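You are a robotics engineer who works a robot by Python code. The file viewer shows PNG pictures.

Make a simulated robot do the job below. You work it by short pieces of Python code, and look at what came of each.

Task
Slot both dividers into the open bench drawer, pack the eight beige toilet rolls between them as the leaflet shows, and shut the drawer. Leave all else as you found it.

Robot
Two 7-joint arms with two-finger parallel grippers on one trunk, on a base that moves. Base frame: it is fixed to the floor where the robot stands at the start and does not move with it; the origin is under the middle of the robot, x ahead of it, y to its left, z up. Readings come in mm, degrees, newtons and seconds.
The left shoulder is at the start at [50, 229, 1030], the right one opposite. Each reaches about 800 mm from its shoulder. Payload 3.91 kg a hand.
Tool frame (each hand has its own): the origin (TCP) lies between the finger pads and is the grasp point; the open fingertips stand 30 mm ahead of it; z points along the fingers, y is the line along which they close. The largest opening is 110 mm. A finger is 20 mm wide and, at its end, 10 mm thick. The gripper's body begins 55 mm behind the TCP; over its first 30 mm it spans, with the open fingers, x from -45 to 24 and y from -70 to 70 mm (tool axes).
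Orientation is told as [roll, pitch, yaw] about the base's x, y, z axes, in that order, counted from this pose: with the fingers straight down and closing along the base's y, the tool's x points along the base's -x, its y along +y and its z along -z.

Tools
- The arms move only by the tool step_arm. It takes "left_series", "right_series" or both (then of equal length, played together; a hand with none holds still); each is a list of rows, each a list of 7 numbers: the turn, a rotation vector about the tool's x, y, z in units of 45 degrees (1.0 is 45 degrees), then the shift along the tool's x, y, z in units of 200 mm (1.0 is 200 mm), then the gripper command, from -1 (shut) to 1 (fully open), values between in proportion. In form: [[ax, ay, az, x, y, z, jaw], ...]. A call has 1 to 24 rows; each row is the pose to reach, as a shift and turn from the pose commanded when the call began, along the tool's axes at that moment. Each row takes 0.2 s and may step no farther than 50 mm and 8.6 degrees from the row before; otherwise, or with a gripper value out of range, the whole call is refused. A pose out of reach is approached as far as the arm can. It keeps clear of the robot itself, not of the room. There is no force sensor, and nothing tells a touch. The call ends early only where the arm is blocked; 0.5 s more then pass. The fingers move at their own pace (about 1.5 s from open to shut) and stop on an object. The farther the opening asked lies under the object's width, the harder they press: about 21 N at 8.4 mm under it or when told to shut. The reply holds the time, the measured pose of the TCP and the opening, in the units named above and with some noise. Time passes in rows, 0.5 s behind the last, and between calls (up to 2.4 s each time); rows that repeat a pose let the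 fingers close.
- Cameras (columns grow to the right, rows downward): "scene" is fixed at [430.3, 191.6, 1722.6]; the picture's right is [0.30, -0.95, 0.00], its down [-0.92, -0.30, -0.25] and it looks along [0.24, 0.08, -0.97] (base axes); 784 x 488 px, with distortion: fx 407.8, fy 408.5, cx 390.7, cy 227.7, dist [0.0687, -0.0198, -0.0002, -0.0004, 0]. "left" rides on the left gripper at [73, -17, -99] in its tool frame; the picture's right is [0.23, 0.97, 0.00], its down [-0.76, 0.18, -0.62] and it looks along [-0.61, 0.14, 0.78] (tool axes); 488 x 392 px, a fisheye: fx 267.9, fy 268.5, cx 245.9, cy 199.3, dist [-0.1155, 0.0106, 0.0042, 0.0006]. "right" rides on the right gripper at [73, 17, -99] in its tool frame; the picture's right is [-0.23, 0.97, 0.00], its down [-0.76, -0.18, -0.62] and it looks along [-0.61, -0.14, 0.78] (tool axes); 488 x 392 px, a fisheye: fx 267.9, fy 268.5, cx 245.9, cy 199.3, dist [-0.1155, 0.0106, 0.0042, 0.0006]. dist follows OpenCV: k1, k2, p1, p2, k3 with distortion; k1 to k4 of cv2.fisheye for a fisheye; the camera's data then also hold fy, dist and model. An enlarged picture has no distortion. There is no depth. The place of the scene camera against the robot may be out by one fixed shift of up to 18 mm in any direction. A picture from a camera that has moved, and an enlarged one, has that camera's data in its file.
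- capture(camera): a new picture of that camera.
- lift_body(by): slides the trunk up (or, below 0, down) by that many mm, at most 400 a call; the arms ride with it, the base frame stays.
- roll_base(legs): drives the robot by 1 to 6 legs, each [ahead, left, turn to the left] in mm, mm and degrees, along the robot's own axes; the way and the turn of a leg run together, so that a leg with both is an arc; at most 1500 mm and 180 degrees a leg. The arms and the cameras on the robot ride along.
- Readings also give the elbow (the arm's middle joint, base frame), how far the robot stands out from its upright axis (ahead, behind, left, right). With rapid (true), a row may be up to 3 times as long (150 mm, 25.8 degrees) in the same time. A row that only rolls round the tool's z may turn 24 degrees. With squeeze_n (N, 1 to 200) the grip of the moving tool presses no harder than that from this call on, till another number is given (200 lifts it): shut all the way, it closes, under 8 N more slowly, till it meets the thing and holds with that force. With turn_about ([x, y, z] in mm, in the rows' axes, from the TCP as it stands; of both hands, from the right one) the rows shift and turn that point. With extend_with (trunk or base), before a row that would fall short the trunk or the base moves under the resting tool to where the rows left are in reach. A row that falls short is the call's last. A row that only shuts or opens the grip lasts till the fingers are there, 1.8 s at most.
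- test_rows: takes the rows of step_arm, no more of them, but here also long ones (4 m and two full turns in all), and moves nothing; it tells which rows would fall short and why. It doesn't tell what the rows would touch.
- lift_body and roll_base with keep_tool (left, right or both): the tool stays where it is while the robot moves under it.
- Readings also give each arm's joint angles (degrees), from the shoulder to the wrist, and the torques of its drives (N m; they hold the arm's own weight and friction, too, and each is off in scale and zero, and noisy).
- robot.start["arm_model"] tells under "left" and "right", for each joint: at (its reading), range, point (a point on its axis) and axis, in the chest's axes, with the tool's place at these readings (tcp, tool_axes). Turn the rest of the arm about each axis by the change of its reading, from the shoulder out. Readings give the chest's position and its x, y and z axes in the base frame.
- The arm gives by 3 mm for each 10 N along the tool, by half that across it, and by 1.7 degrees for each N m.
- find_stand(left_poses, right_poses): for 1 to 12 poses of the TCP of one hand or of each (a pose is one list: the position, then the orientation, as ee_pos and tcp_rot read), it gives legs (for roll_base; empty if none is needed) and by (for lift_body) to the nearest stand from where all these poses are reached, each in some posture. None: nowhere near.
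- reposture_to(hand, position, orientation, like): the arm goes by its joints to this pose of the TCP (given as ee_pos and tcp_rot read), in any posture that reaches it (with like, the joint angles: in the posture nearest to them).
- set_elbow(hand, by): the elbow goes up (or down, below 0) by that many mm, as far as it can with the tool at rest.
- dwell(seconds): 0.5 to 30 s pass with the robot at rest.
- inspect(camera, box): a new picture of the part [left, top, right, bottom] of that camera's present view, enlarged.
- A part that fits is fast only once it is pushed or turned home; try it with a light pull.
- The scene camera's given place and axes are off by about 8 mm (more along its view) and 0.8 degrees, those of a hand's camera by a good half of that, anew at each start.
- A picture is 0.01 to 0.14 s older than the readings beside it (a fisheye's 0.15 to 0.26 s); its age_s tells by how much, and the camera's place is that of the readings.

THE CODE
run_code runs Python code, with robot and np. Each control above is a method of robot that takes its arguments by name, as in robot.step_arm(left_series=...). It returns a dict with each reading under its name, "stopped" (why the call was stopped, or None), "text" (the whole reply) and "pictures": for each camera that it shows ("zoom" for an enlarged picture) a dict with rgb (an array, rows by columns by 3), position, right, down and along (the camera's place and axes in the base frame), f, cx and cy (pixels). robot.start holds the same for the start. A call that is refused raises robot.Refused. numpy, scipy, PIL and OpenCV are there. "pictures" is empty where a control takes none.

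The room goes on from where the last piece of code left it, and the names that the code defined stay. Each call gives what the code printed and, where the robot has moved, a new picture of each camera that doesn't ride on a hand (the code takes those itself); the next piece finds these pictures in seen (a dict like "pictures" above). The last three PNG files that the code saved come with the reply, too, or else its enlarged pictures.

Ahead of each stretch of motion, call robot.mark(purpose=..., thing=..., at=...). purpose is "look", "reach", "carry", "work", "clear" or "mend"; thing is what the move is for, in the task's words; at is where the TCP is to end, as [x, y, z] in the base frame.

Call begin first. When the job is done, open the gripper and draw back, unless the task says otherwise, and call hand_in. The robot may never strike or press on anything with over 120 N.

Request:
begin()

```text
The code runs in /workdir/runs/start0.
time_s: 0.0
left_ee_pos: [369.8, 459.6, 832.6]
left_tcp_rot: [0.1, 0.0, 0.0]
left_grip_width: 110.1
left_joint angles: [14.3, 82.0, -9.9, 107.2, 83.9, -96.6, 18.6]
left_joint torques: [9.1, 8.69, 6.57, -0.44, 0.07, -0.05, -0.22]
left_elbow: [80.0, 536.0, 989.6]
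right_ee_pos: [410.1, 69.2, 937.5]
right_tcp_rot: [0.0, 0.0, 0.0]
right_grip_width: 110.0
right_joint angles: [86.5, -0.9, -67.8, 84.5, -96.0, 111.7, -96.4]
right_joint torques: [12.91, 0.89, 5.54, 1.75, -0.03, -0.05, 0.08]
right_elbow: [362.0, -206.0, 1020.0]
trunk travel left (down, up): [-250.0, 253.0]
robot x, y, heading: [-0.4, -1.9, 0.2]
stands out: [456.0, 295.0, 597.0, 295.0]
chest position: [-0.5, -1.1, 1029.9]
chest axes: [[1.0, 0.0, 0.0], [0.0, 1.0, 0.0], [0.0, 0.0, 1.0]]
at 0 s; pictures: scene
```

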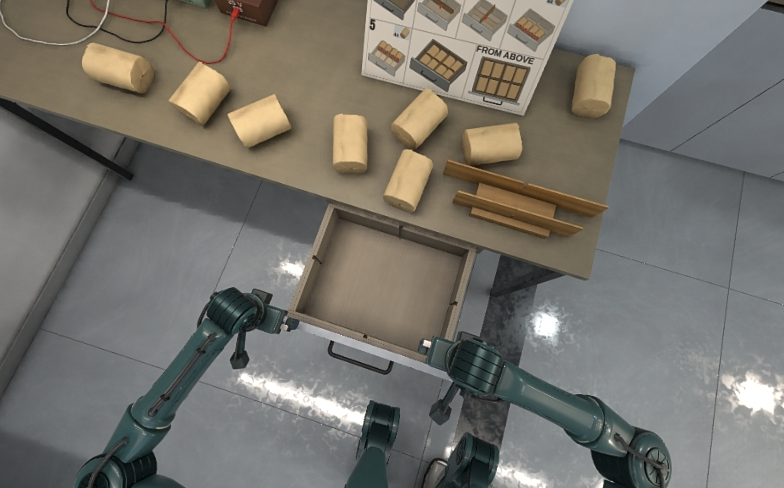

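```python
import numpy as np, cv2, json
from PIL import Image
print(robot.start.keys())
print({k:v for k,v in robot.start['pictures']['scene'].items() if k!='rgb'})
print(robot.start['arm_model'])
def zoom(cam, box, name):
    r=robot.inspect(camera=cam, box=box)
    p=r['pictures']['zoom']
    Image.fromarray(p['rgb']).save(name)
    return p
z1=zoom('scene',[350,0,590,130],'z1.png')
z2=zoom('scene',[430,140,620,260],'z2.png')
z3=zoom('scene',[270,190,500,390],'z3.png')
print({k:v for k,v in z1.items() if k!='rgb'}, z1['rgb'].shape)
```

```text
dict_keys(['stopped', 'text', 'time_s', 'left_ee_pos', 'left_tcp_rot', 'left_grip_width', 'left_joint angles', 'left_joint torques', 'left_elbow', 'right_ee_pos', 'right_tcp_rot', 'right_grip_width', 'right_joint angles', 'right_joint torques', 'right_elbow', 'trunk travel left (down, up)', 'robot x, y, heading', 'stands out', 'chest position', 'chest axes', 'pictures', 'arm_model'])
{'position': array([ 430.3,  191.6, 1722.6]), 'right': array([ 0.3049, -0.9524,  0.    ]), 'down': array([-0.9224, -0.2953, -0.249 ]), 'along': array([ 0.2372,  0.0759, -0.9685]), 'f': 407.8, 'cx': 390.7, 'cy': 227.7, 'fy': 408.5, 'dist': array([ 0.0687, -0.0198, -0.0002, -0.0004,  0.    ]), 'model': 'radial', 'age_s': 0.085}
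{'left': {'at': [14.34, 82.0, -9.94, 107.23, 83.9, -96.6, 18.59], 'range': [[-66.0, 170.0], [-23.0, 147.0], [-147.0, 147.0], [2.0, 144.0], [-164.0, 164.0], [-115.0, 115.0], [-172.0, 172.0]], 'point': [[50.0, 164.6, 0.0], [50.0, 229.0, 0.0], [53.2, 321.1, -12.5], [80.6, 535.5, -40.2], [177.6, 523.9, -31.3], [369.7, 459.4, -7.9], [369.7, 459.4, -62.9]], 'axis': [[0.0, -1.0, 0.0], [0.9688, 0.0, 0.2477], [-0.0345, -0.9903, 0.1349], [0.0744, -0.1371, -0.9878], [-0.9417, 0.3163, -0.1149], [-0.3185, -0.9479, 0.0001], [0.0001, 0.0, 1.0]], 'slides': [False, False, False, False, False, False, False], 'tcp': [369.7, 459.4, -197.9], 'tool_axes': [[-1.0, -0.0003, 0.0001], [-0.0003, 1.0, 0.0], [-0.0001, 0.0, -1.0]]}, 'right': {'at': [86.5, -0.91, -67.84, 84.51, -95.98, 111.7, -96.42], 'range': [[-66.0, 170.0], [-23.0, 147.0], [-147.0, 147.0], [2.0, 144.0], [-164.0, 164.0], [-115.0, 115.0], [-172.0, 172.0]], 'point': [[50.0, -164.6, 0.0], [50.0, -229.0, 0.0], [142.8, -227.5, -5.7], [359.6, -205.6, -11.4], [389.4, -118.4, 22.2], [410.6, 70.0, 97.6], [410.6, 70.0, 42.6]], 'axis': [[0.0, -1.0, 0.0], [-0.0611, 0.0, -0.9981], [0.998, 0.0158, -0.0611], [0.0625, -0.3771, 0.9241], [0.1039, 0.9233, 0.3698], [-0.9937, 0.1118, 0.0001], [-0.0001, 0.0, -1.0]], 'slides': [False, False, False, False, False, False, False], 'tcp': [410.5, 70.0, -92.4], 'tool_axes': [[-1.0, 0.0, 0.0001], [0.0, 1.0, 0.0], [-0.0001, 0.0, -1.0]]}}
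{'position': array([ 430.3,  191.6, 1722.6]), 'right': array([ 0.3049, -0.9524,  0.    ]), 'down': array([-0.9224, -0.2953, -0.249 ]), 'along': array([ 0.2372,  0.0759, -0.9685]), 'f': 1352.2, 'cx': 134.3, 'cy': 772.6, 'age_s': 0.085} (488, 784, 3)
at 0 s; pictures: z1.png, z2.png, z3.png
```

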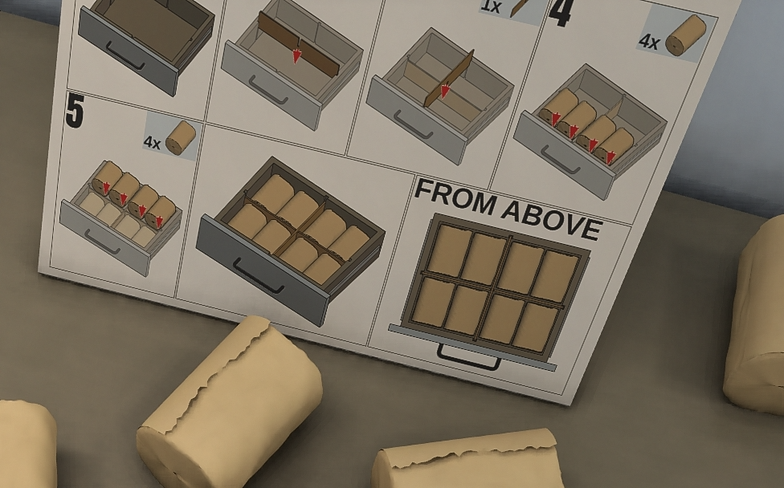

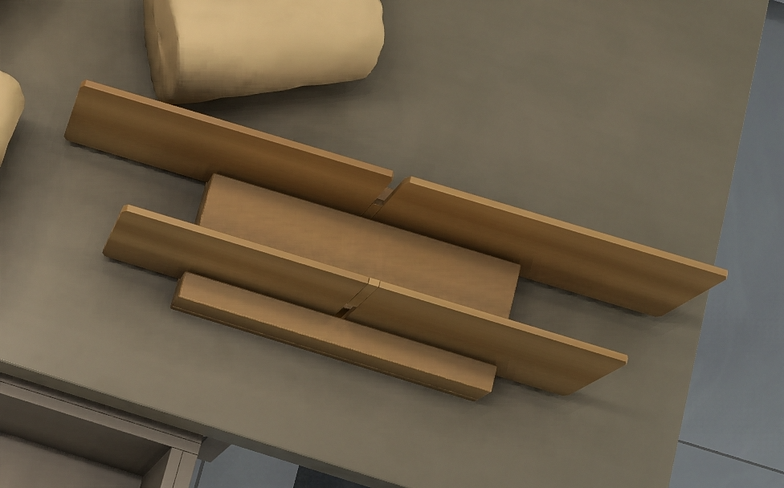

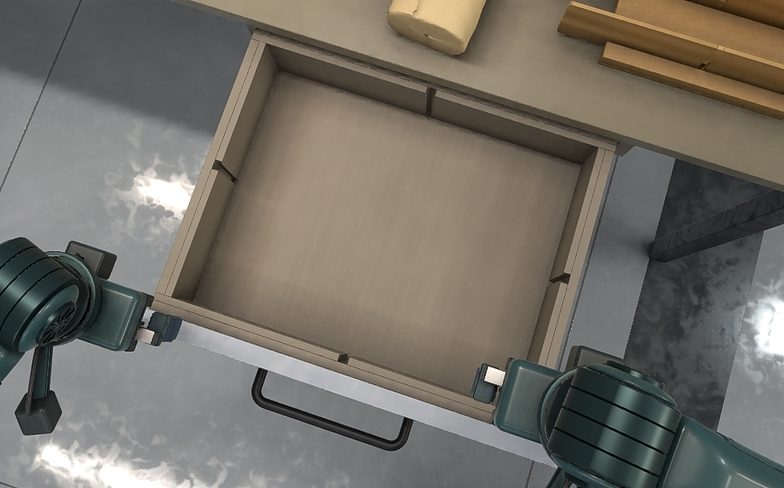

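```python
z1=zoom('scene',[410,0,540,70],'z1.png')
L0=robot.capture(camera='left')['pictures']['left']
R0=robot.capture(camera='right')['pictures']['right']
Image.fromarray(L0['rgb']).resize((976,784),Image.LANCZOS).save('l.png')
Image.fromarray(R0['rgb']).resize((976,784),Image.LANCZOS).save('r.png')
print({k:v for k,v in L0.items() if k!='rgb'})
print({k:v for k,v in R0.items() if k!='rgb'})
```

```text
{'position': array([297.4, 442.1, 929.8]), 'right': array([-2.275e-01,  9.738e-01, -4.000e-04]), 'down': array([0.7616, 0.1783, 0.6232]), 'along': array([ 0.6068,  0.1415, -0.7821]), 'f': 267.9, 'cx': 245.9, 'cy': 199.3, 'fy': 268.5, 'dist': array([-0.1155,  0.0106,  0.0042,  0.0006]), 'model': 'fisheye', 'age_s': 0.256}
{'position': array([ 337.1,   86.2, 1036.2]), 'right': array([2.269e-01, 9.740e-01, 3.000e-04]), 'down': array([ 0.7611, -0.1775,  0.6239]), 'along': array([ 0.6077, -0.1413, -0.7815]), 'f': 267.9, 'cx': 245.9, 'cy': 199.3, 'fy': 268.5, 'dist': array([-0.1155,  0.0106,  0.0042,  0.0006]), 'model': 'fisheye', 'age_s': 0.191}
at 0 s; pictures: z1.png, l.png, r.png
```

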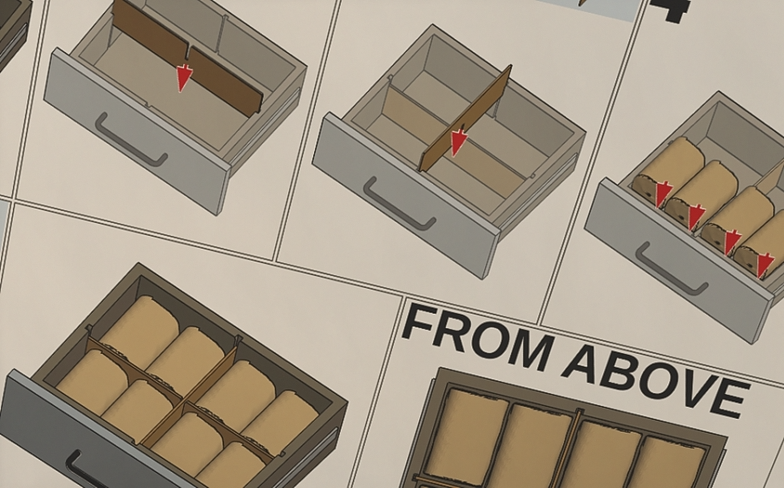

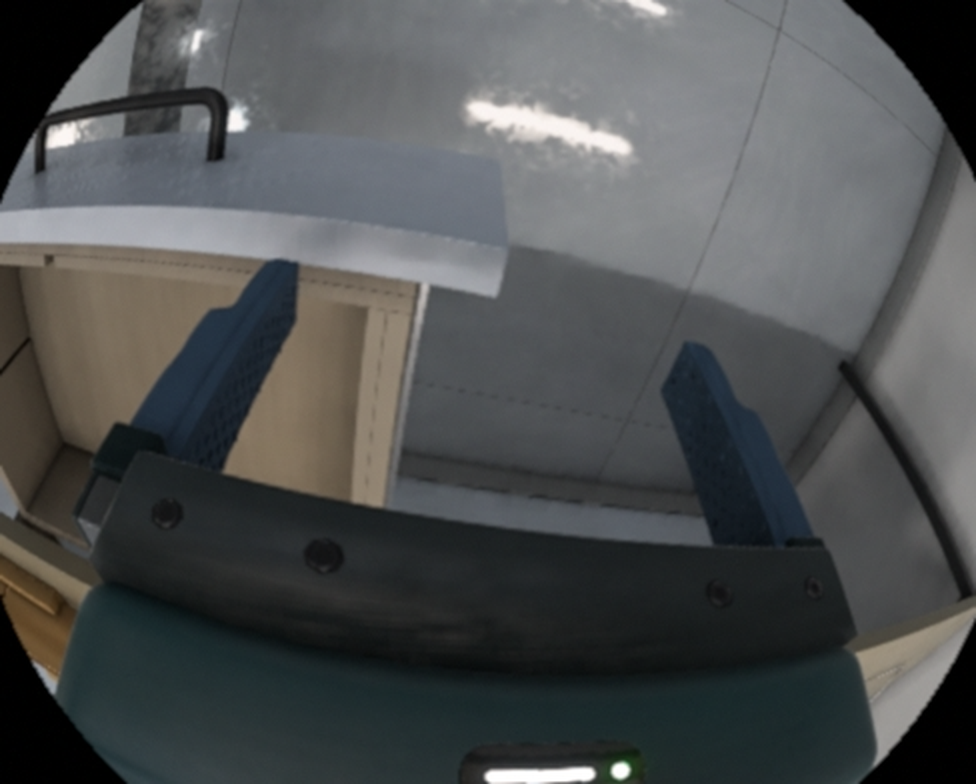

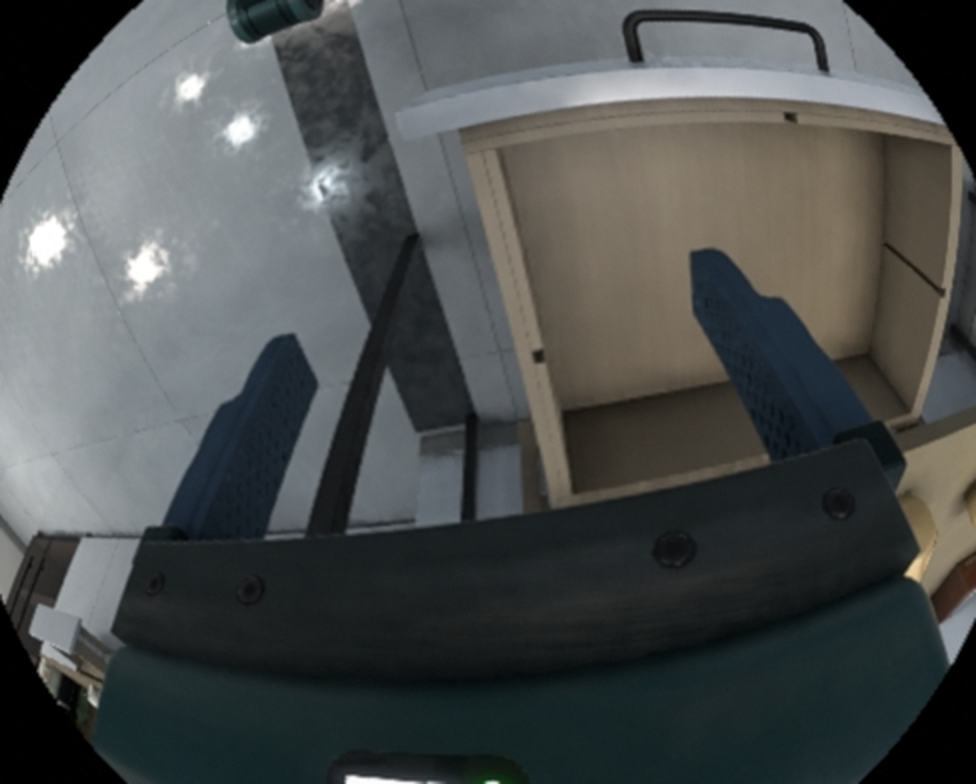

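```python
from scipy.spatial.transform import Rotation as Rot
from scipy.optimize import least_squares
def ray(p,u,v):
    f=p['f']; fy=p.get('fy',f)
    if 'dist' in p and p.get('dist') is not None and 'model' in p:
        K=np.array([[f,0,p['cx']],[0,fy,p['cy']],[0,0,1.]])
        pt=np.array([[[u,v]]],float)
        if p['model']=='fisheye':
            x,y=cv2.fisheye.undistortPoints(pt,K,np.array(p['dist'],float))[0,0]
        else:
            x,y=cv2.undistortPoints(pt,K,np.array(p['dist'],float))[0,0]
    else:
        x=(u-p['cx'])/f; y=(v-p['cy'])/fy
    d=x*np.array(p['right'])+y*np.array(p['down'])+np.array(p['along'])
    return np.array(p['position'],float), d/np.linalg.norm(d)
def proj(p,P):
    P=np.atleast_2d(np.array(P,float))
    Q=P-np.array(p['position'])
    M=np.array([p['right'],p['down'],p['along']])
    c=Q@np.linalg.inv(M)
    f=p['f']; fy=p.get('fy',f)
    if 'model' in p and p.get('dist') is not None:
        k=p['dist']
        if p['model']=='fisheye':
            r=np.hypot(c[:,0],c[:,1]); th=np.arctan2(r,c[:,2])
            td=th*(1+k[0]*th**2+k[1]*th**4+k[2]*th**6+k[3]*th**8)
            x=c[:,0]/np.maximum(r,1e-9)*td; y=c[:,1]/np.maximum(r,1e-9)*td
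        else:
            x0=c[:,0]/c[:,2]; y0=c[:,1]/c[:,2]; r2=x0**2+y0**2
            s=1+k[0]*r2+k[1]*r2**2+k[4]*r2**3
            x=x0*s+2*k[2]*x0*y0+k[3]*(r2+2*x0**2); y=y0*s+k[2]*(r2+2*y0**2)+2*k[3]*x0*y0
    else:
        x=c[:,0]/c[:,2]; y=c[:,1]/c[:,2]
    return np.c_[x*f+p['cx'],y*fy+p['cy']]
def atz(p,u,v,z):
    o,d=ray(p,u,v); return o+d*(z-o[2])/d[2]
def atax(p,u,v,ax,val):
    o,d=ray(p,u,v); return o+d*(val-o[ax])/d[ax]
def tri(obs):
    A=np.zeros((3,3)); b=np.zeros(3); rs=[ray(*o) for o in obs]
    for o,d in rs:
        M=np.eye(3)-np.outer(d,d); A+=M; b+=M@o
    P=np.linalg.solve(A,b)
    return P,[round(float(np.linalg.norm(np.cross(P-o,d))),1) for o,d in rs]
np.set_printoptions(precision=1,suppress=True)
S0=robot.start['pictures']['scene']
zA=zoom('scene',[280,195,410,285],'a.png')
zB=zoom('scene',[370,210,500,320],'b.png')
zC=zoom('scene',[280,295,440,385],'c.png')
```

```text
at 0 s; pictures: a.png, b.png, c.png
```

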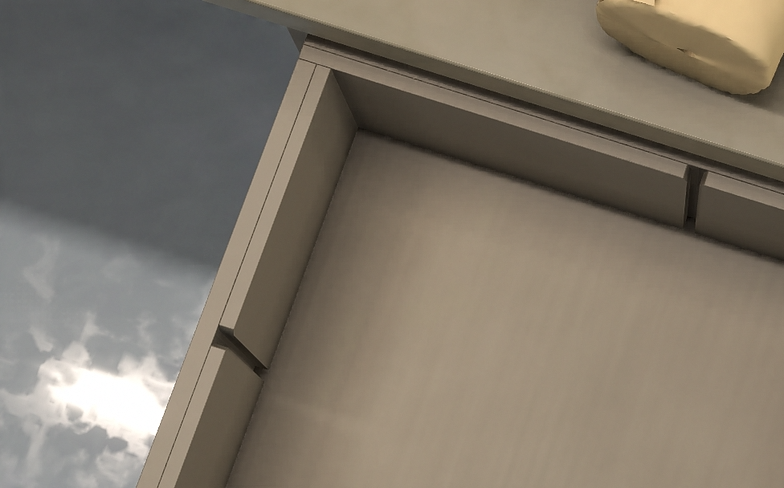

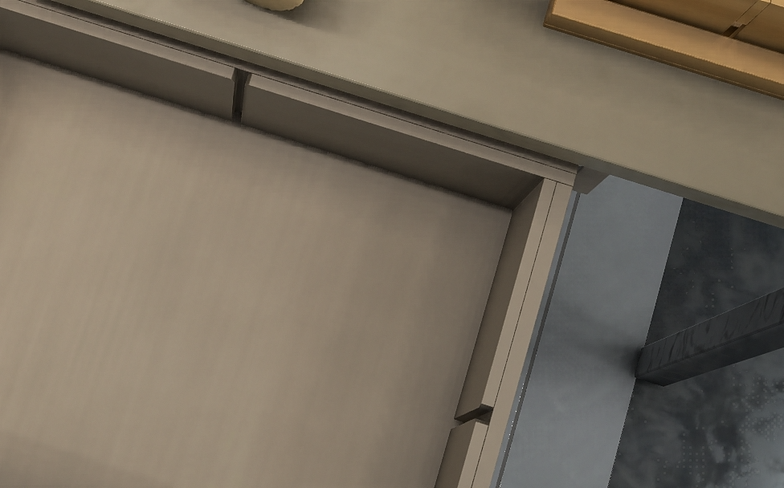

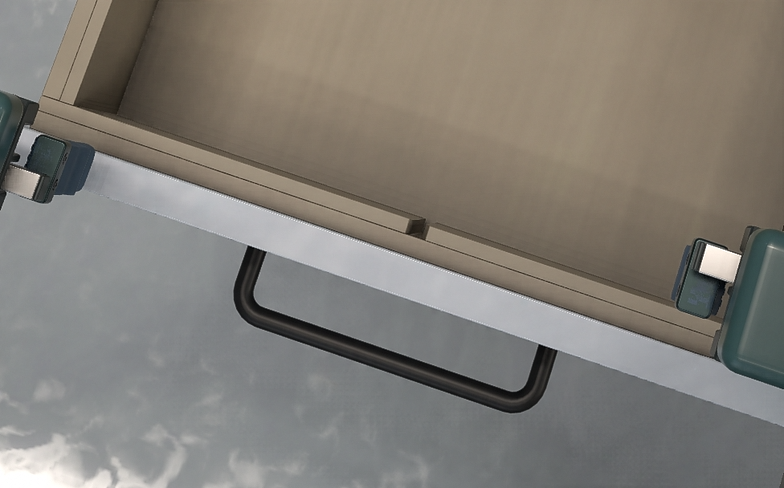

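```python
zR1=zoom('right',[200,30,360,270],'a.png')
zR2=zoom('right',[350,20,488,230],'b.png')
zL1=zoom('left',[0,90,260,280],'c.png')
for z in (zR1,zR2,zL1): print({k:v for k,v in z.items() if k!='rgb'}, z['rgb'].shape)
```

```text
{'position': array([ 337.1,   86.2, 1036.2]), 'right': array([0.2, 1. , 0. ]), 'down': array([ 0.8, -0.2,  0.6]), 'along': array([ 0.6, -0.1, -0.8]), 'f': 411.7, 'cx': 164.9, 'cy': 364.9, 'age_s': 0.191} (488, 488, 3)
{'position': array([ 337.1,   86.2, 1036.2]), 'right': array([0.2, 1. , 0. ]), 'down': array([ 0.8, -0.2,  0.6]), 'along': array([ 0.6, -0.1, -0.8]), 'f': 208.0, 'cx': 41.8, 'cy': 445.8, 'age_s': 0.191} (488, 488, 3)
{'position': array([297.4, 442.1, 929.8]), 'right': array([-0.2,  1. , -0. ]), 'down': array([0.8, 0.2, 0.6]), 'along': array([ 0.6,  0.1, -0.8]), 'f': 178.0, 'cx': 381.6, 'cy': 381.6, 'age_s': 0.256} (488, 488, 3)
at 0 s; pictures: a.png, b.png, c.png
```

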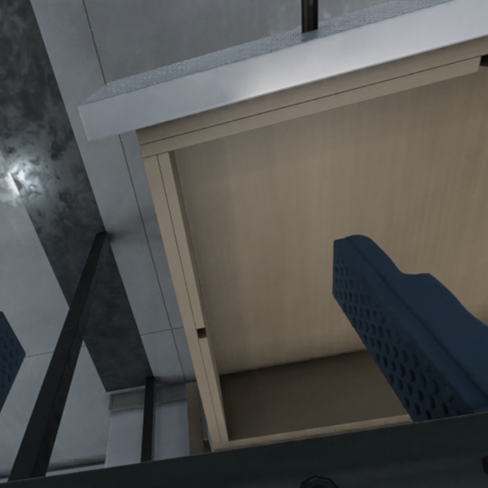

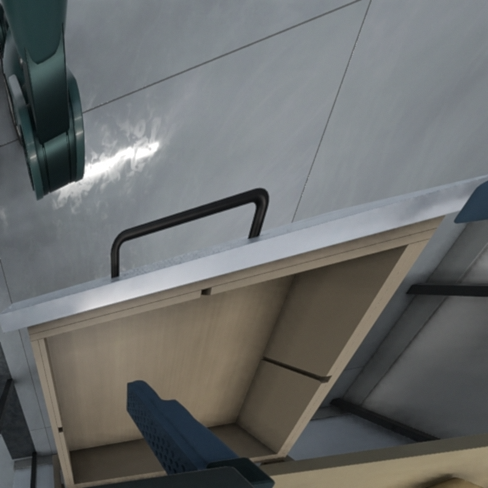

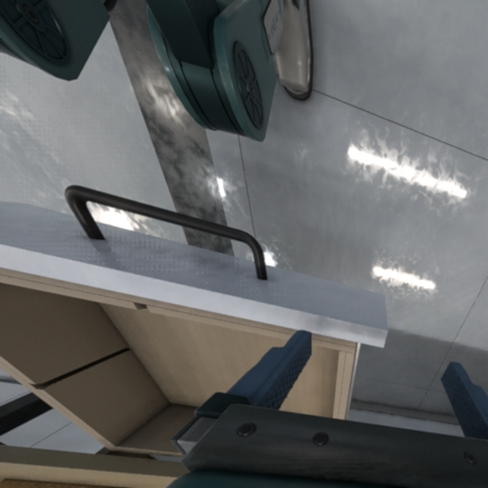

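```python
# rough
fs=tri([(zC,416,229),(zR2,206,291.5),(zL1,140,305)]); print('front slot',fs)
rs=tri([(zB,481,412),(zR1,201.5,333),(zL1,39,385)]); print('right slot',rs)
ls=tri([(zA,223,337),(zR2,326,379)]); print('left slot',ls)
print('FL inner corner',tri([(zC,73,104),(zR2,406,246),(zL1,338,352)]))
print('FR inner corner',tri([(zR1,169,152),(zR2,45,339)]))
print('BR inner corner',tri([(zB,543,178),(zR1,229,442),(zL1,116,446)]))
print('BL inner corner',tri([(zA,331,68),(zR2,277,454)]))
print('BR floor',tri([(zB,512,210),(zR1,218,374),(zL1,169,403)]))
print('BL floor',tri([(zA,358,128),(zR2,236,424)]))
print('FL floor',tri([(zC,118,112),(zR2,293,277)]))
```

```text
front slot (array([393.5, 246.8, 765.8]), [12.6, 9.2, 4.4])
right slot (array([532. ,  69.7, 760.5]), [8.4, 5.6, 5.9])
left slot (array([531.1, 422.8, 766.9]), [10.7, 10.7])
FL inner corner (array([399.2, 418.6, 766.7]), [11.9, 10.0, 2.7])
FR inner corner (array([ 337.1,   86.2, 1036.2]), [0.0, 0.0])
BR inner corner (array([665. ,  72.9, 762.7]), [4.8, 4.8, 4.3])
BL inner corner (array([663.8, 420.7, 766. ]), [9.4, 9.4])
BR floor (array([662.9,  72.3, 663.1]), [7.5, 7.5, 5.6])
BL floor (array([662.8, 419.4, 671.4]), [9.0, 9.0])
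FL floor (array([411.1, 412.4, 679.7]), [1.0, 1.0])
at 0 s; pictures: none, as the robot has not moved
```

```python
def zpx(cam,u,v,h):
    W,H=(784,488) if cam=='scene' else (488,392)
    hw=h*784/488 if cam=='scene' else h
    u=min(max(u,hw),W-hw); v=min(max(v,h),H-h)
    return robot.inspect(camera=cam,box=[int(round(u-hw)),int(round(v-h)),int(round(u+hw)),int(round(v+h))])['pictures']['zoom']
def zat(cam,pic,P,h):
    u,v=proj(pic,P)[0]; return zpx(cam,u,v,h)
def tile(zs,name,cols=2,size=None):
    ims=[z['rgb'] if isinstance(z,dict) else z for z in zs]
    h=max(i.shape[0] for i in ims); w=max(i.shape[1] for i in ims)
    rows=(len(ims)+cols-1)//cols
    T=np.zeros((rows*h,cols*w,3),np.uint8)
    for k,i in enumerate(ims):
        T[(k//cols)*h:(k//cols)*h+i.shape[0],(k%cols)*w:(k%cols)*w+i.shape[1]]=i
    Image.fromarray(T).save(name)
ZS=[zpx('scene',u,v,20) for u,v in [(316,258),(402,229),(455,303),(366,336)]]
tile(ZS,'a.png')
ZR=[zat('right',R0,P,25) for P in [(393.5,246.8,765.8),(532,69.7,760.5),(531,422.8,766.9),(665,73,763)]]
tile(ZR,'b.png')
ZL=[zat('left',L0,P,30) for P in [(393.5,246.8,765.8),(532,69.7,760.5),(399,418.6,766.9),(665,73,763)]]
tile(ZL,'c.png')
for z in ZS+ZR+ZL: print(z['f'],z['cx'],z['cy'])
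```

```text
4987.1 1301.6 -125.0
4987.1 253.7 228.2
4997.5 -392.5 -673.2
5017.9 694.3 -1078.7
961.7 -534.5 954.4
1820.4 89.5 357.2
656.8 -634.7 451.7
1820.4 -37.2 -125.4
492.1 940.6 471.7
637.3 1066.9 223.1
1820.4 710.1 533.2
516.7 960.7 37.7
at 0 s; pictures: a.png, b.png, c.png
```

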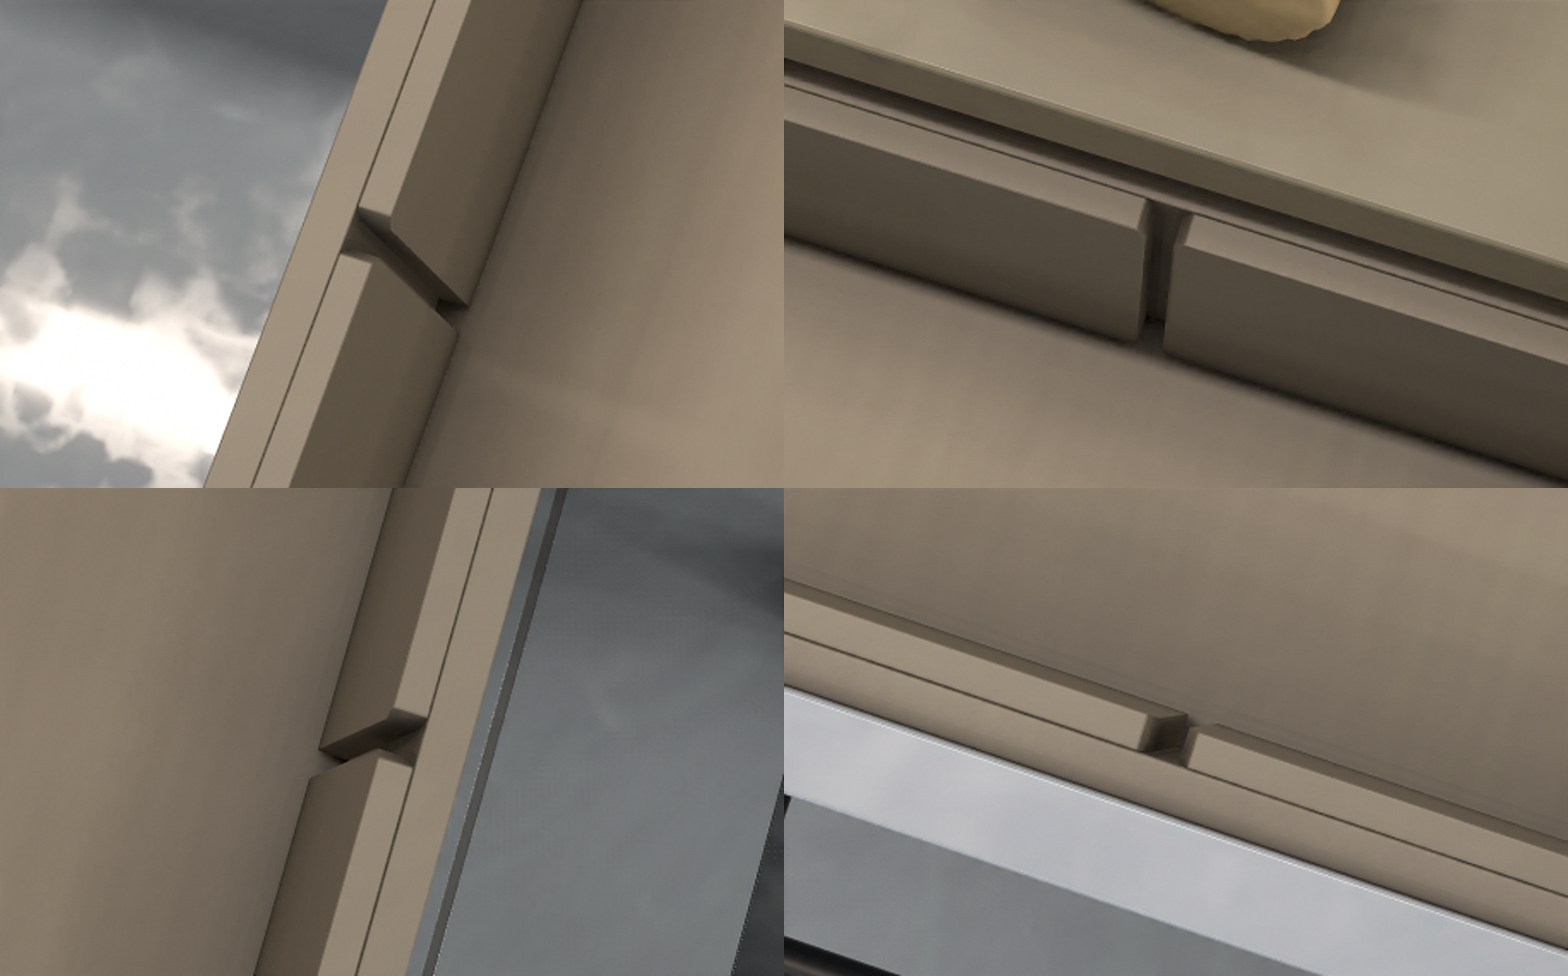

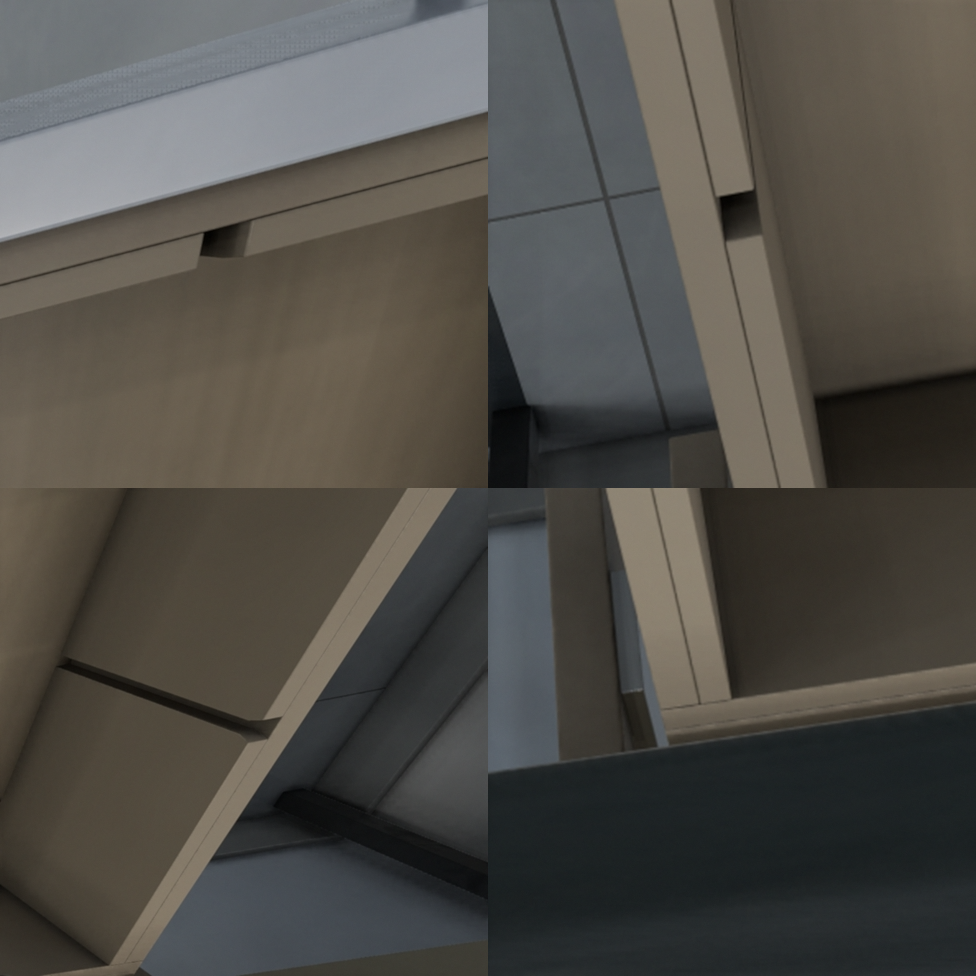

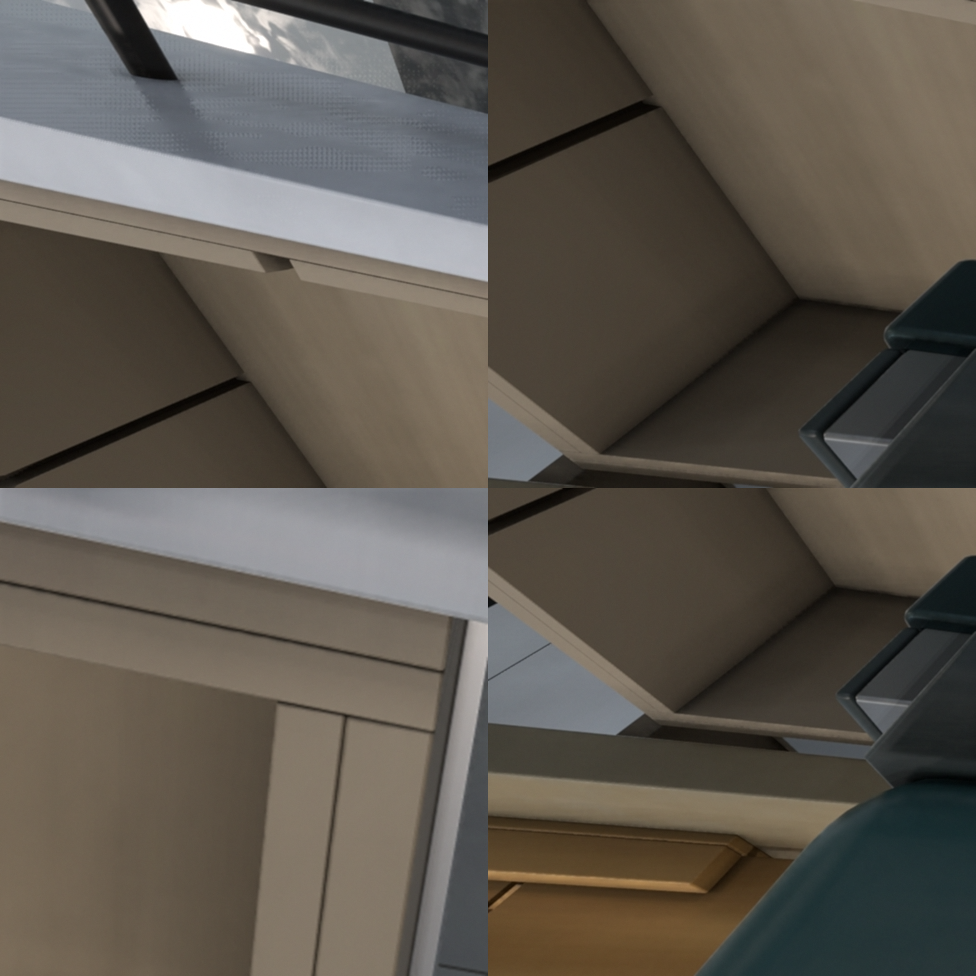

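```python
def corr(p,cam,X):
    # X: dict cam-> 6 (dt in camera axes, drot in camera axes deg)
    q=dict(p); M=np.array([p['right'],p['down'],p['along']],float).T
    U,_,Vt=np.linalg.svd(M); M=U@Vt
    d=X[cam]
    q['position']=np.array(p['position'])+M@d[:3]
    M2=M@Rot.from_rotvec(np.radians(d[3:6])).as_matrix()
    q['right'],q['down'],q['along']=M2.T
    return q
def meta(p): return {k:v for k,v in p.items() if k!='rgb'}
OBS=[] # (cam,pic,name,u,v,sigma_px)
def add(cam,p,lst,s=1.5):
    for n,u,v in lst: OBS.append((cam,meta(p),n,u,v,s))
add('scene',ZS[0],[('Lof',358,208),('Lon',340,253),('Lif',390,217),('Lin',371,262)],2)
add('scene',ZS[1],[('Bol',363,199),('Bor',407,213),('Bil',353,228),('Bir',399,244)],2.5)
add('scene',ZS[2],[('Rif',394,220),('Rof',427,229),('Rin',381,268),('Ron',414,278)],2)
add('scene',ZS[3],[('Fil',364,224),('Fol',354,262),('Fir',412,240),('For',401,278)],2)
add('scene',zC,[('cFL',73,104),('fFL',118,112)],1.5)
add('scene',zB,[('cBR',543,178),('fBR',512,210)],1.5)
add('scene',zA,[('cBL',331,68),('fBL',358,128)],1.5)
add('right',ZR[0],[('For',204,233),('Fol',253,219),('Fir',197,268),('Fil',247,254)])
add('right',ZR[1],[('Ron',230,197),('Rin',264,190),('Rof',239,242),('Rif',274,235)])
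add('right',ZR[2],[('Lin',265,231),('Lon',282,228),('Lif',249,254),('Lof',267,250)])
add('right',ZR[3],[('cBR',244,210)])
add('right',ZR[1],[('fBR',327,398)],2.5)
add('right',zR2,[('cFL',406,246),('cBL',277,454),('fBL',236,424),('fFL',293,277),('cFR',45,339)],1.5)
add('right',zR1,[('cFR',169,152)],1.5)
add('left',ZL[0],[('For',252,251),('Fol',288,258),('Fir',266,272),('Fil',301,279)])
add('left',ZL[2],[('cFL',277,214)])
add('left',ZL[1],[('cBR',115,453),('fBR',309,297)])
add('left',ZL[3],[('cBR',185,224)])
def drawer_pts(g):
    cx,cy,yaw,a,b,zr,zf,sd,sw=g
    D={}
    for s,sg in (('L',1),('R',-1)):
        for io,dd in (('i',0),('o',sd)):
            for nf,sx in (('n',-1),('f',1)):
                D[s+io+nf]=(sx*sw/2,sg*(b/2+dd),zr)
    for s,sg in (('B',1),('F',-1)):
        for io,dd in (('i',0),('o',sd)):
            for lr,sy in (('l',1),('r',-1)):
                D[s+io+lr]=(sg*(a/2+dd),sy*sw/2,zr)
    for s,sx in (('B',1),('F',-1)):
        for t,sy in (('L',1),('R',-1)):
            D['c'+s+t]=(sx*a/2,sy*b/2,zr); D['f'+s+t]=(sx*a/2,sy*b/2,zf)
    R=Rot.from_euler('z',yaw,degrees=True).as_matrix()
    return {k:R@np.array(v)+[cx,cy,0] for k,v in D.items()}
FREE={}
def ba(verbose=True):
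    global X,G,PTS
    names=list(FREE)
    def unpack(x):
        Xc={'scene':x[0:6],'left':x[6:12],'right':x[12:18]}
        P=drawer_pts(x[18:27])
        for i,n in enumerate(names): P[n]=x[27+3*i:30+3*i]
        return Xc,P
    def res(x):
        Xc,P=unpack(x); r=[]
        for cam,p,n,u,v,s in OBS:
            r+=list((proj(corr(p,cam,Xc),P[n])[0]-[u,v])/s)
        r+=list(x[0:3]/12)+list(x[3:6]/0.6)
        for o in (6,12): r+=list(x[o:o+3]/2.5)+list(x[o+3:o+6]/0.35)
        return np.array(r)
    x0=np.r_[np.zeros(18),[531,246,0,265,348,765,667,7,9.5]]
    for n in names: x0=np.r_[x0,FREE[n]]
    s=least_squares(res,x0,loss='soft_l1',f_scale=2)
    X,PTS=unpack(s.x); G=s.x[18:27]
    C=np.linalg.inv(s.jac.T@s.jac); sd=np.sqrt(np.diag(C))
    with np.printoptions(precision=2):
        print(X); print('G',G); print('sd',sd[18:27])
        r=res(s.x)
        if verbose:
            for i,o in enumerate(OBS):
                if np.abs(r[2*i:2*i+2]).max()>1.5: print(o[0],o[2],r[2*i:2*i+2]*o[5])
        for i,n in enumerate(names): print(n,PTS[n],sd[27+3*i:30+3*i])
ba()
```

```text
{'scene': array([-4.62,  9.82, -9.22, -0.24, -0.25,  0.02]), 'left': array([ 0.1 , -0.63, -2.14, -0.13, -0.  ,  0.07]), 'right': array([ 0.75,  0.76,  2.75, -0.06, -0.23,  0.07])}
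G [522.38 247.43  -0.15 261.48 343.95 768.65 668.56   6.65   9.68]
sd [2.73 1.95 0.22 2.3  2.97 2.85 3.61 0.14 0.16]
right Fil [-2.29  2.34]
right cFL [ 2.69 -2.28]
right fFL [  9.35 -22.93]
left cBR [-3.97 -0.21]
left fBR [ 3.7  -0.35]
at 0 s; pictures: none, as the robot has not moved
```

```python
OBS[:]=[o for o in OBS if not (o[0]=='right' and o[2]=='fFL')]
ZD=[zpx('scene',u,v,24) for u,v in [(470,183),(525,205),(580,218),(545,225)]]
tile(ZD,'a.png')
ZL2=[zpx('left',u,v,h) for u,v,h in [(30,300,40),(450,330,40)]]+[zpx('right',u,v,h) for u,v,h in [(460,260,35),(450,220,30)]]
tile(ZL2,'b.png')
```

```text
at 0 s; pictures: a.png, b.png
```

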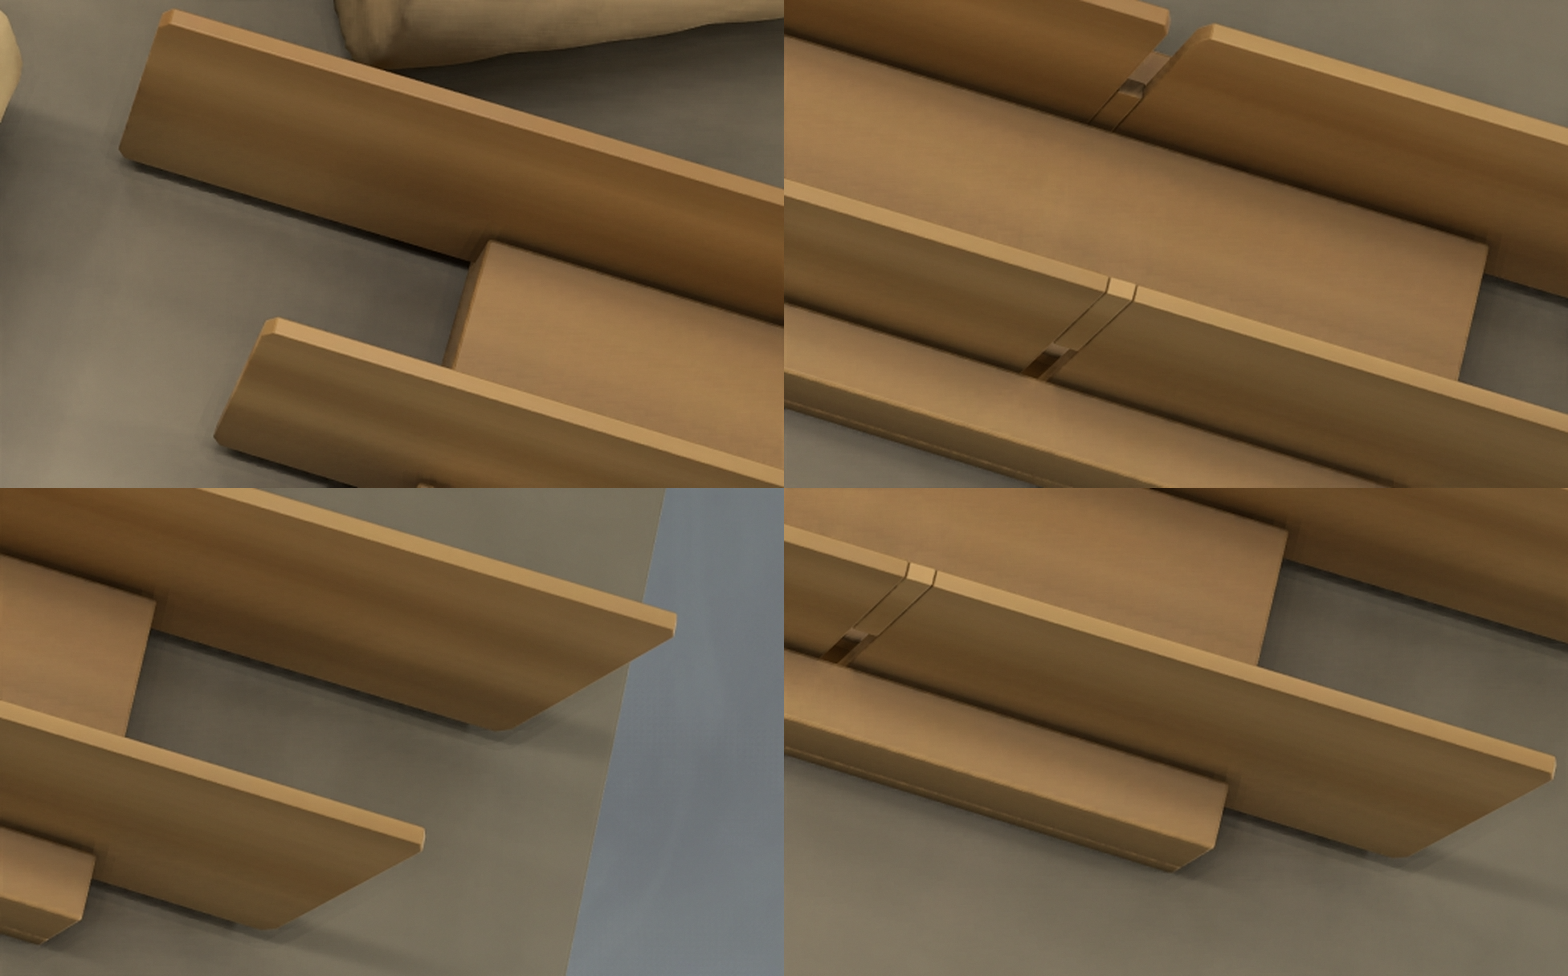

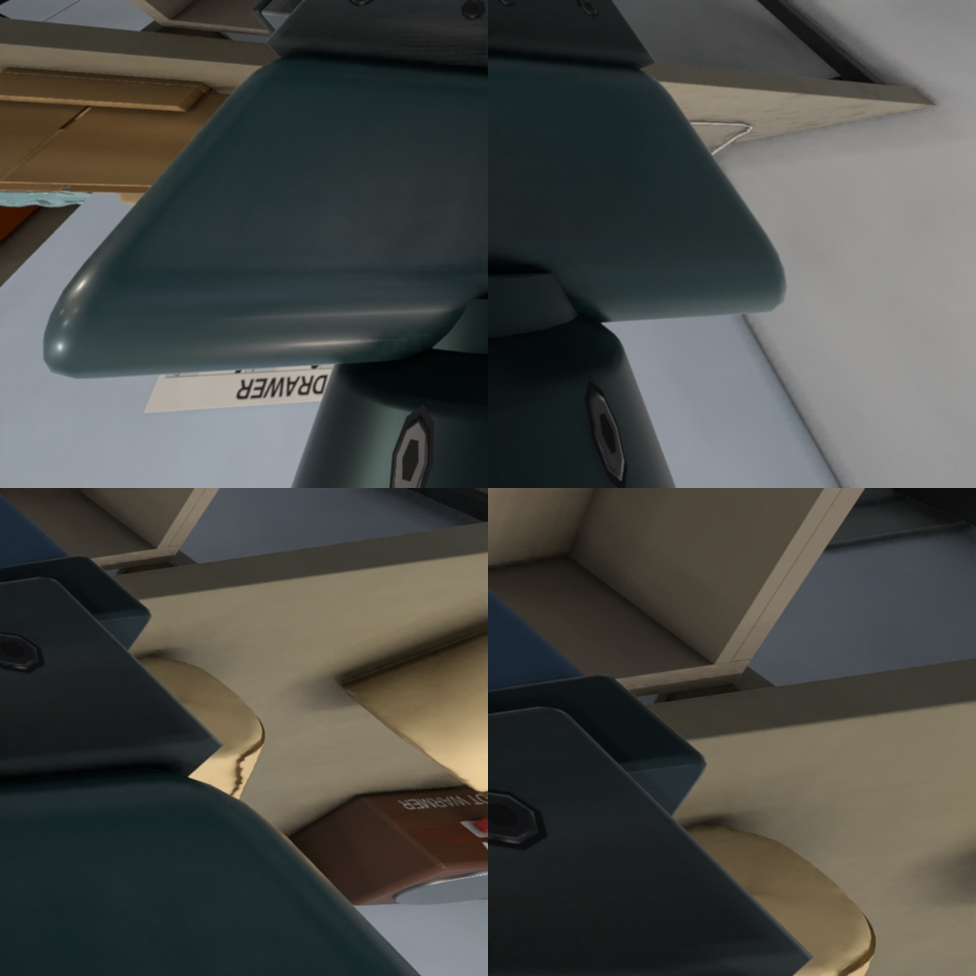

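```python
zl=robot.inspect(camera='left',box=[0,275,48,340])['pictures']['zoom']
Image.fromarray(zl['rgb']).resize((976,976),Image.LANCZOS).save('a.png'); print(meta(zl))
zs=zpx('scene',485,208,24); Image.fromarray(zs['rgb']).save('b.png')
```

```text
{'position': array([297.4, 442.1, 929.8]), 'right': array([-0.2,  1. , -0. ]), 'down': array([0.8, 0.2, 0.6]), 'along': array([ 0.6,  0.1, -0.8]), 'f': 281.6, 'cx': 603.7, 'cy': -116.1, 'age_s': 0.256}
at 0 s; pictures: a.png, b.png
```

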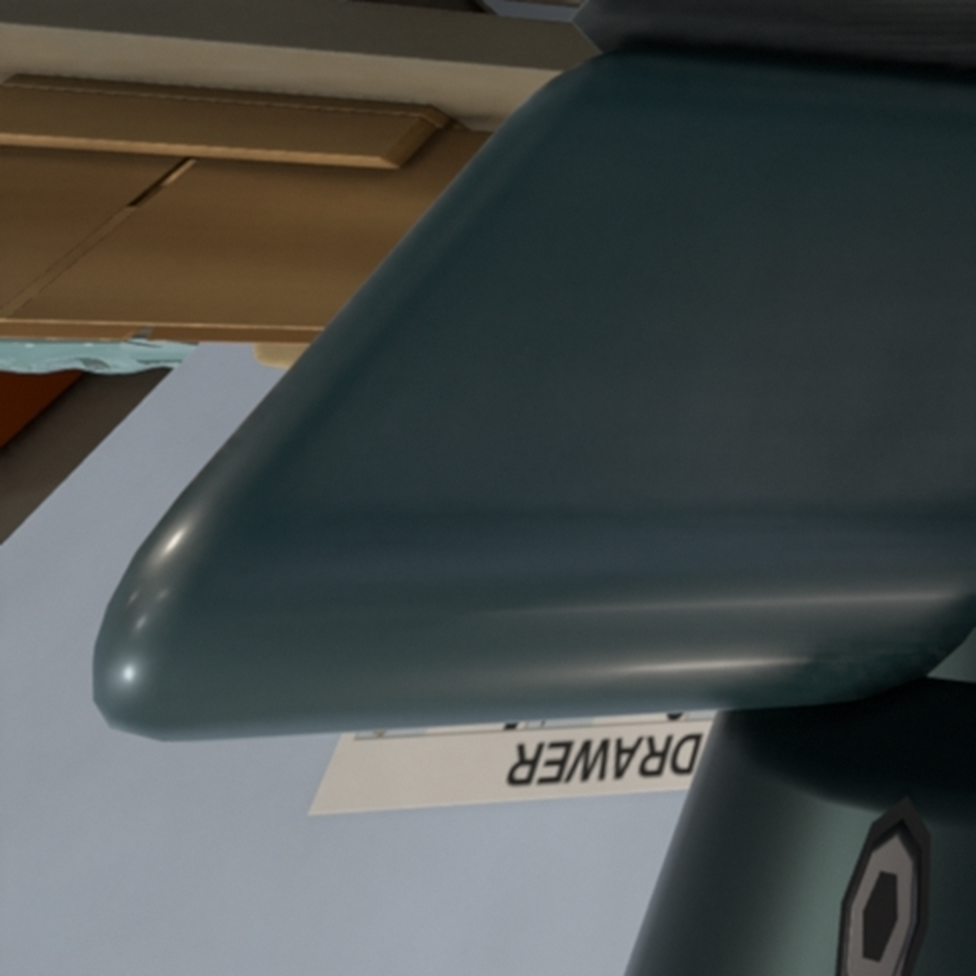

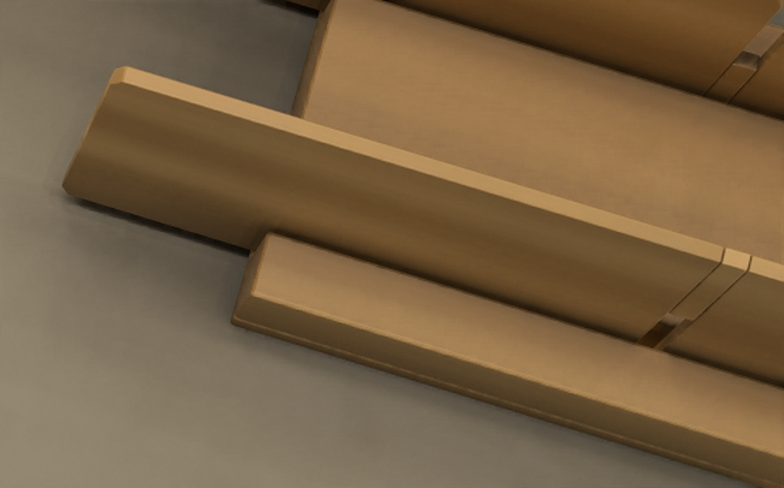

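```python
def C(cam,p): return corr(p,cam,X)
sc=C('scene',zs); lc=C('left',zl)
print('stand top front left',tri([(sc,250,294),(lc,383/2,157/2)]))
print('stand bottom front left',tri([(sc,231,322),(lc,432/2,105/2)]))
print('stand top back left',tri([(sc,268,232),(lc,397/2,168/2)]))
print('notch top left',tri([(sc,668,313),(lc,137/2,207/2)]))
print('short top mid left',tri([(sc,721,262),(lc,5/2,318/2)]))
print('stand bottom front right',tri([(C('scene',ZD[3]),1174-784,872-488),(lc,18/2,74/2)]))
for zt in (915,920,925,930,935):
    print(zt)
    a=atz(C('scene',ZD[0]),168,18,zt); b=atz(C('scene',ZD[2]),676,625-488,zt); print(' long',a,b,np.linalg.norm(a-b))
    a=atz(C('scene',ZD[0]),270,326,zt); b=atz(C('scene',ZD[2]),424,840-488,zt); print(' short',a,b,np.linalg.norm(a-b))
```

```text
stand top front left (array([722.5, 102.4, 829.1]), [0.8, 0.8])
stand bottom front left (array([722.6, 102. , 804.6]), [0.3, 0.3])
stand top back left (array([737.2, 102. , 830. ]), [0.2, 0.2])
notch top left (array([738.4,  15.3, 851.3]), [0.1, 0.1])
short top mid left (array([738.8,  15.2, 889.7]), [0.3, 0.3])
stand bottom front right (array([722. , -76.5, 805.3]), [0.9, 0.9])
915
 long [790.4 187.7 915. ] [ 789.  -152.7  915. ] 340.39413127212225
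 short [730.5 148.7 915. ] [ 729.3 -113.1  915. ] 261.7928105465421
920
 long [788.1 187.8 920. ] [ 786.7 -150.5  920. ] 338.30347217994364
 short [728.6 149.  920. ] [ 727.4 -111.2  920. ] 260.1849111459541
925
 long [785.8 187.8 925. ] [ 784.5 -148.4  925. ] 336.2128130877649
 short [726.7 149.3 925. ] [ 725.5 -109.3  925. ] 258.57701174536606
930
 long [783.5 187.8 930. ] [ 782.2 -146.3  930. ] 334.1221539955862
 short [724.8 149.5 930. ] [ 723.6 -107.4  930. ] 256.96911234477795
935
 long [781.2 187.8 935. ] [ 779.9 -144.2  935. ] 332.0314949034075
 short [722.8 149.8 935. ] [ 721.7 -105.6  935. ] 255.36121294418996
at 0 s; pictures: none, as the robot has not moved
```

```python
for zt in (887,890,893):
    print(zt)
    a=atz(C('scene',ZD[0]),164,17,zt); b=atz(C('scene',ZD[2]),677,625-488,zt); print(' long',a,b,np.linalg.norm(a-b),(a+b)/2)
    a=atz(C('scene',ZD[0]),266,325,zt); b=atz(C('scene',ZD[2]),425,840-488,zt); print(' short',a,b,np.linalg.norm(a-b),(a+b)/2)
zt=890
print('thick',atz(C('scene',ZD[1]),1109-784,278,zt),atz(C('scene',ZD[1]),1105-784,293,zt),atz(C('scene',ZD[1]),1137-784,286,zt),atz(C('scene',ZD[1]),1134-784,302,zt))
print('notch long',atz(C('scene',ZD[1]),1168-784,17,zt),atz(C('scene',ZD[1]),1214-784,31,zt))
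print('short bottom', atax(C('scene',ZD[0]),214,437,0,738.5),atax(C('scene',ZD[0]),228,450,0,738.5),atax(C('scene',ZD[2]),275,929-488,0,738),atax(C('scene',ZD[2]),257,928-488,0,738))
print('long bottom', atax(C('scene',ZD[0]),119,149,0,800),atax(C('scene',ZD[0]),134,163,0,800),atax(C('scene',ZD[2]),512,729-488,0,799),atax(C('scene',ZD[2]),492,731-488,0,799))
print('long notch bottom',atax(C('scene',ZD[1]),1120-784,92,0,799.5))
rollpx={'A':(118,68),'B':(200,94),'C':(259,121),'D':(350,143),'E':(420,118),'F':(408,180),'G':(492,144),'H':(594,86)}
ZRo={k:zpx('scene',u,v,42) for k,(u,v) in rollpx.items()}
tile([ZRo[k] for k in 'ABCD'],'a.png'); tile([ZRo[k] for k in 'EFGH'],'b.png')
```

```text
887
 long [803.2 188.5 887. ] [ 801.9 -164.7  887. ] 353.20000673985584 [802.5  11.9 887. ]
 short [741.2 148.1 887. ] [ 740.1 -123.8  887. ] 271.87254603027253 [740.7  12.2 887. ]
890
 long [801.8 188.5 890. ] [ 800.5 -163.5  890. ] 351.94169890005145 [801.1  12.5 890. ]
 short [740.1 148.3 890. ] [ 738.9 -122.6  890. ] 270.90397482537617 [739.5  12.8 890. ]
893
 long [800.4 188.5 893. ] [ 799.1 -162.2  893. ] 350.6833910602472 [799.8  13.2 893. ]
 short [738.9 148.4 893. ] [ 737.8 -121.5  893. ] 269.9354036204797 [738.4  13.4 893. ]
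thick [741.6  15.1 890. ] [738.1  15.1 890. ] [741.7   9.1 890. ] [738.1   8.9 890. ]
notch long [802.   16.7 890. ] [801.9   6.6 890. ]
short bottom [738.5 148.5 815.9] [738.5 144.2 810. ] [ 738.  -123.7  813. ] [ 738.  -120.8  810.2]
long bottom [800.  189.1 816.5] [800.  184.7 811. ] [ 799.  -164.3  815.3] [ 799.  -161.8  810.8]
long notch bottom [799.5  14.5 850.8]
at 0 s; pictures: a.png, b.png
```

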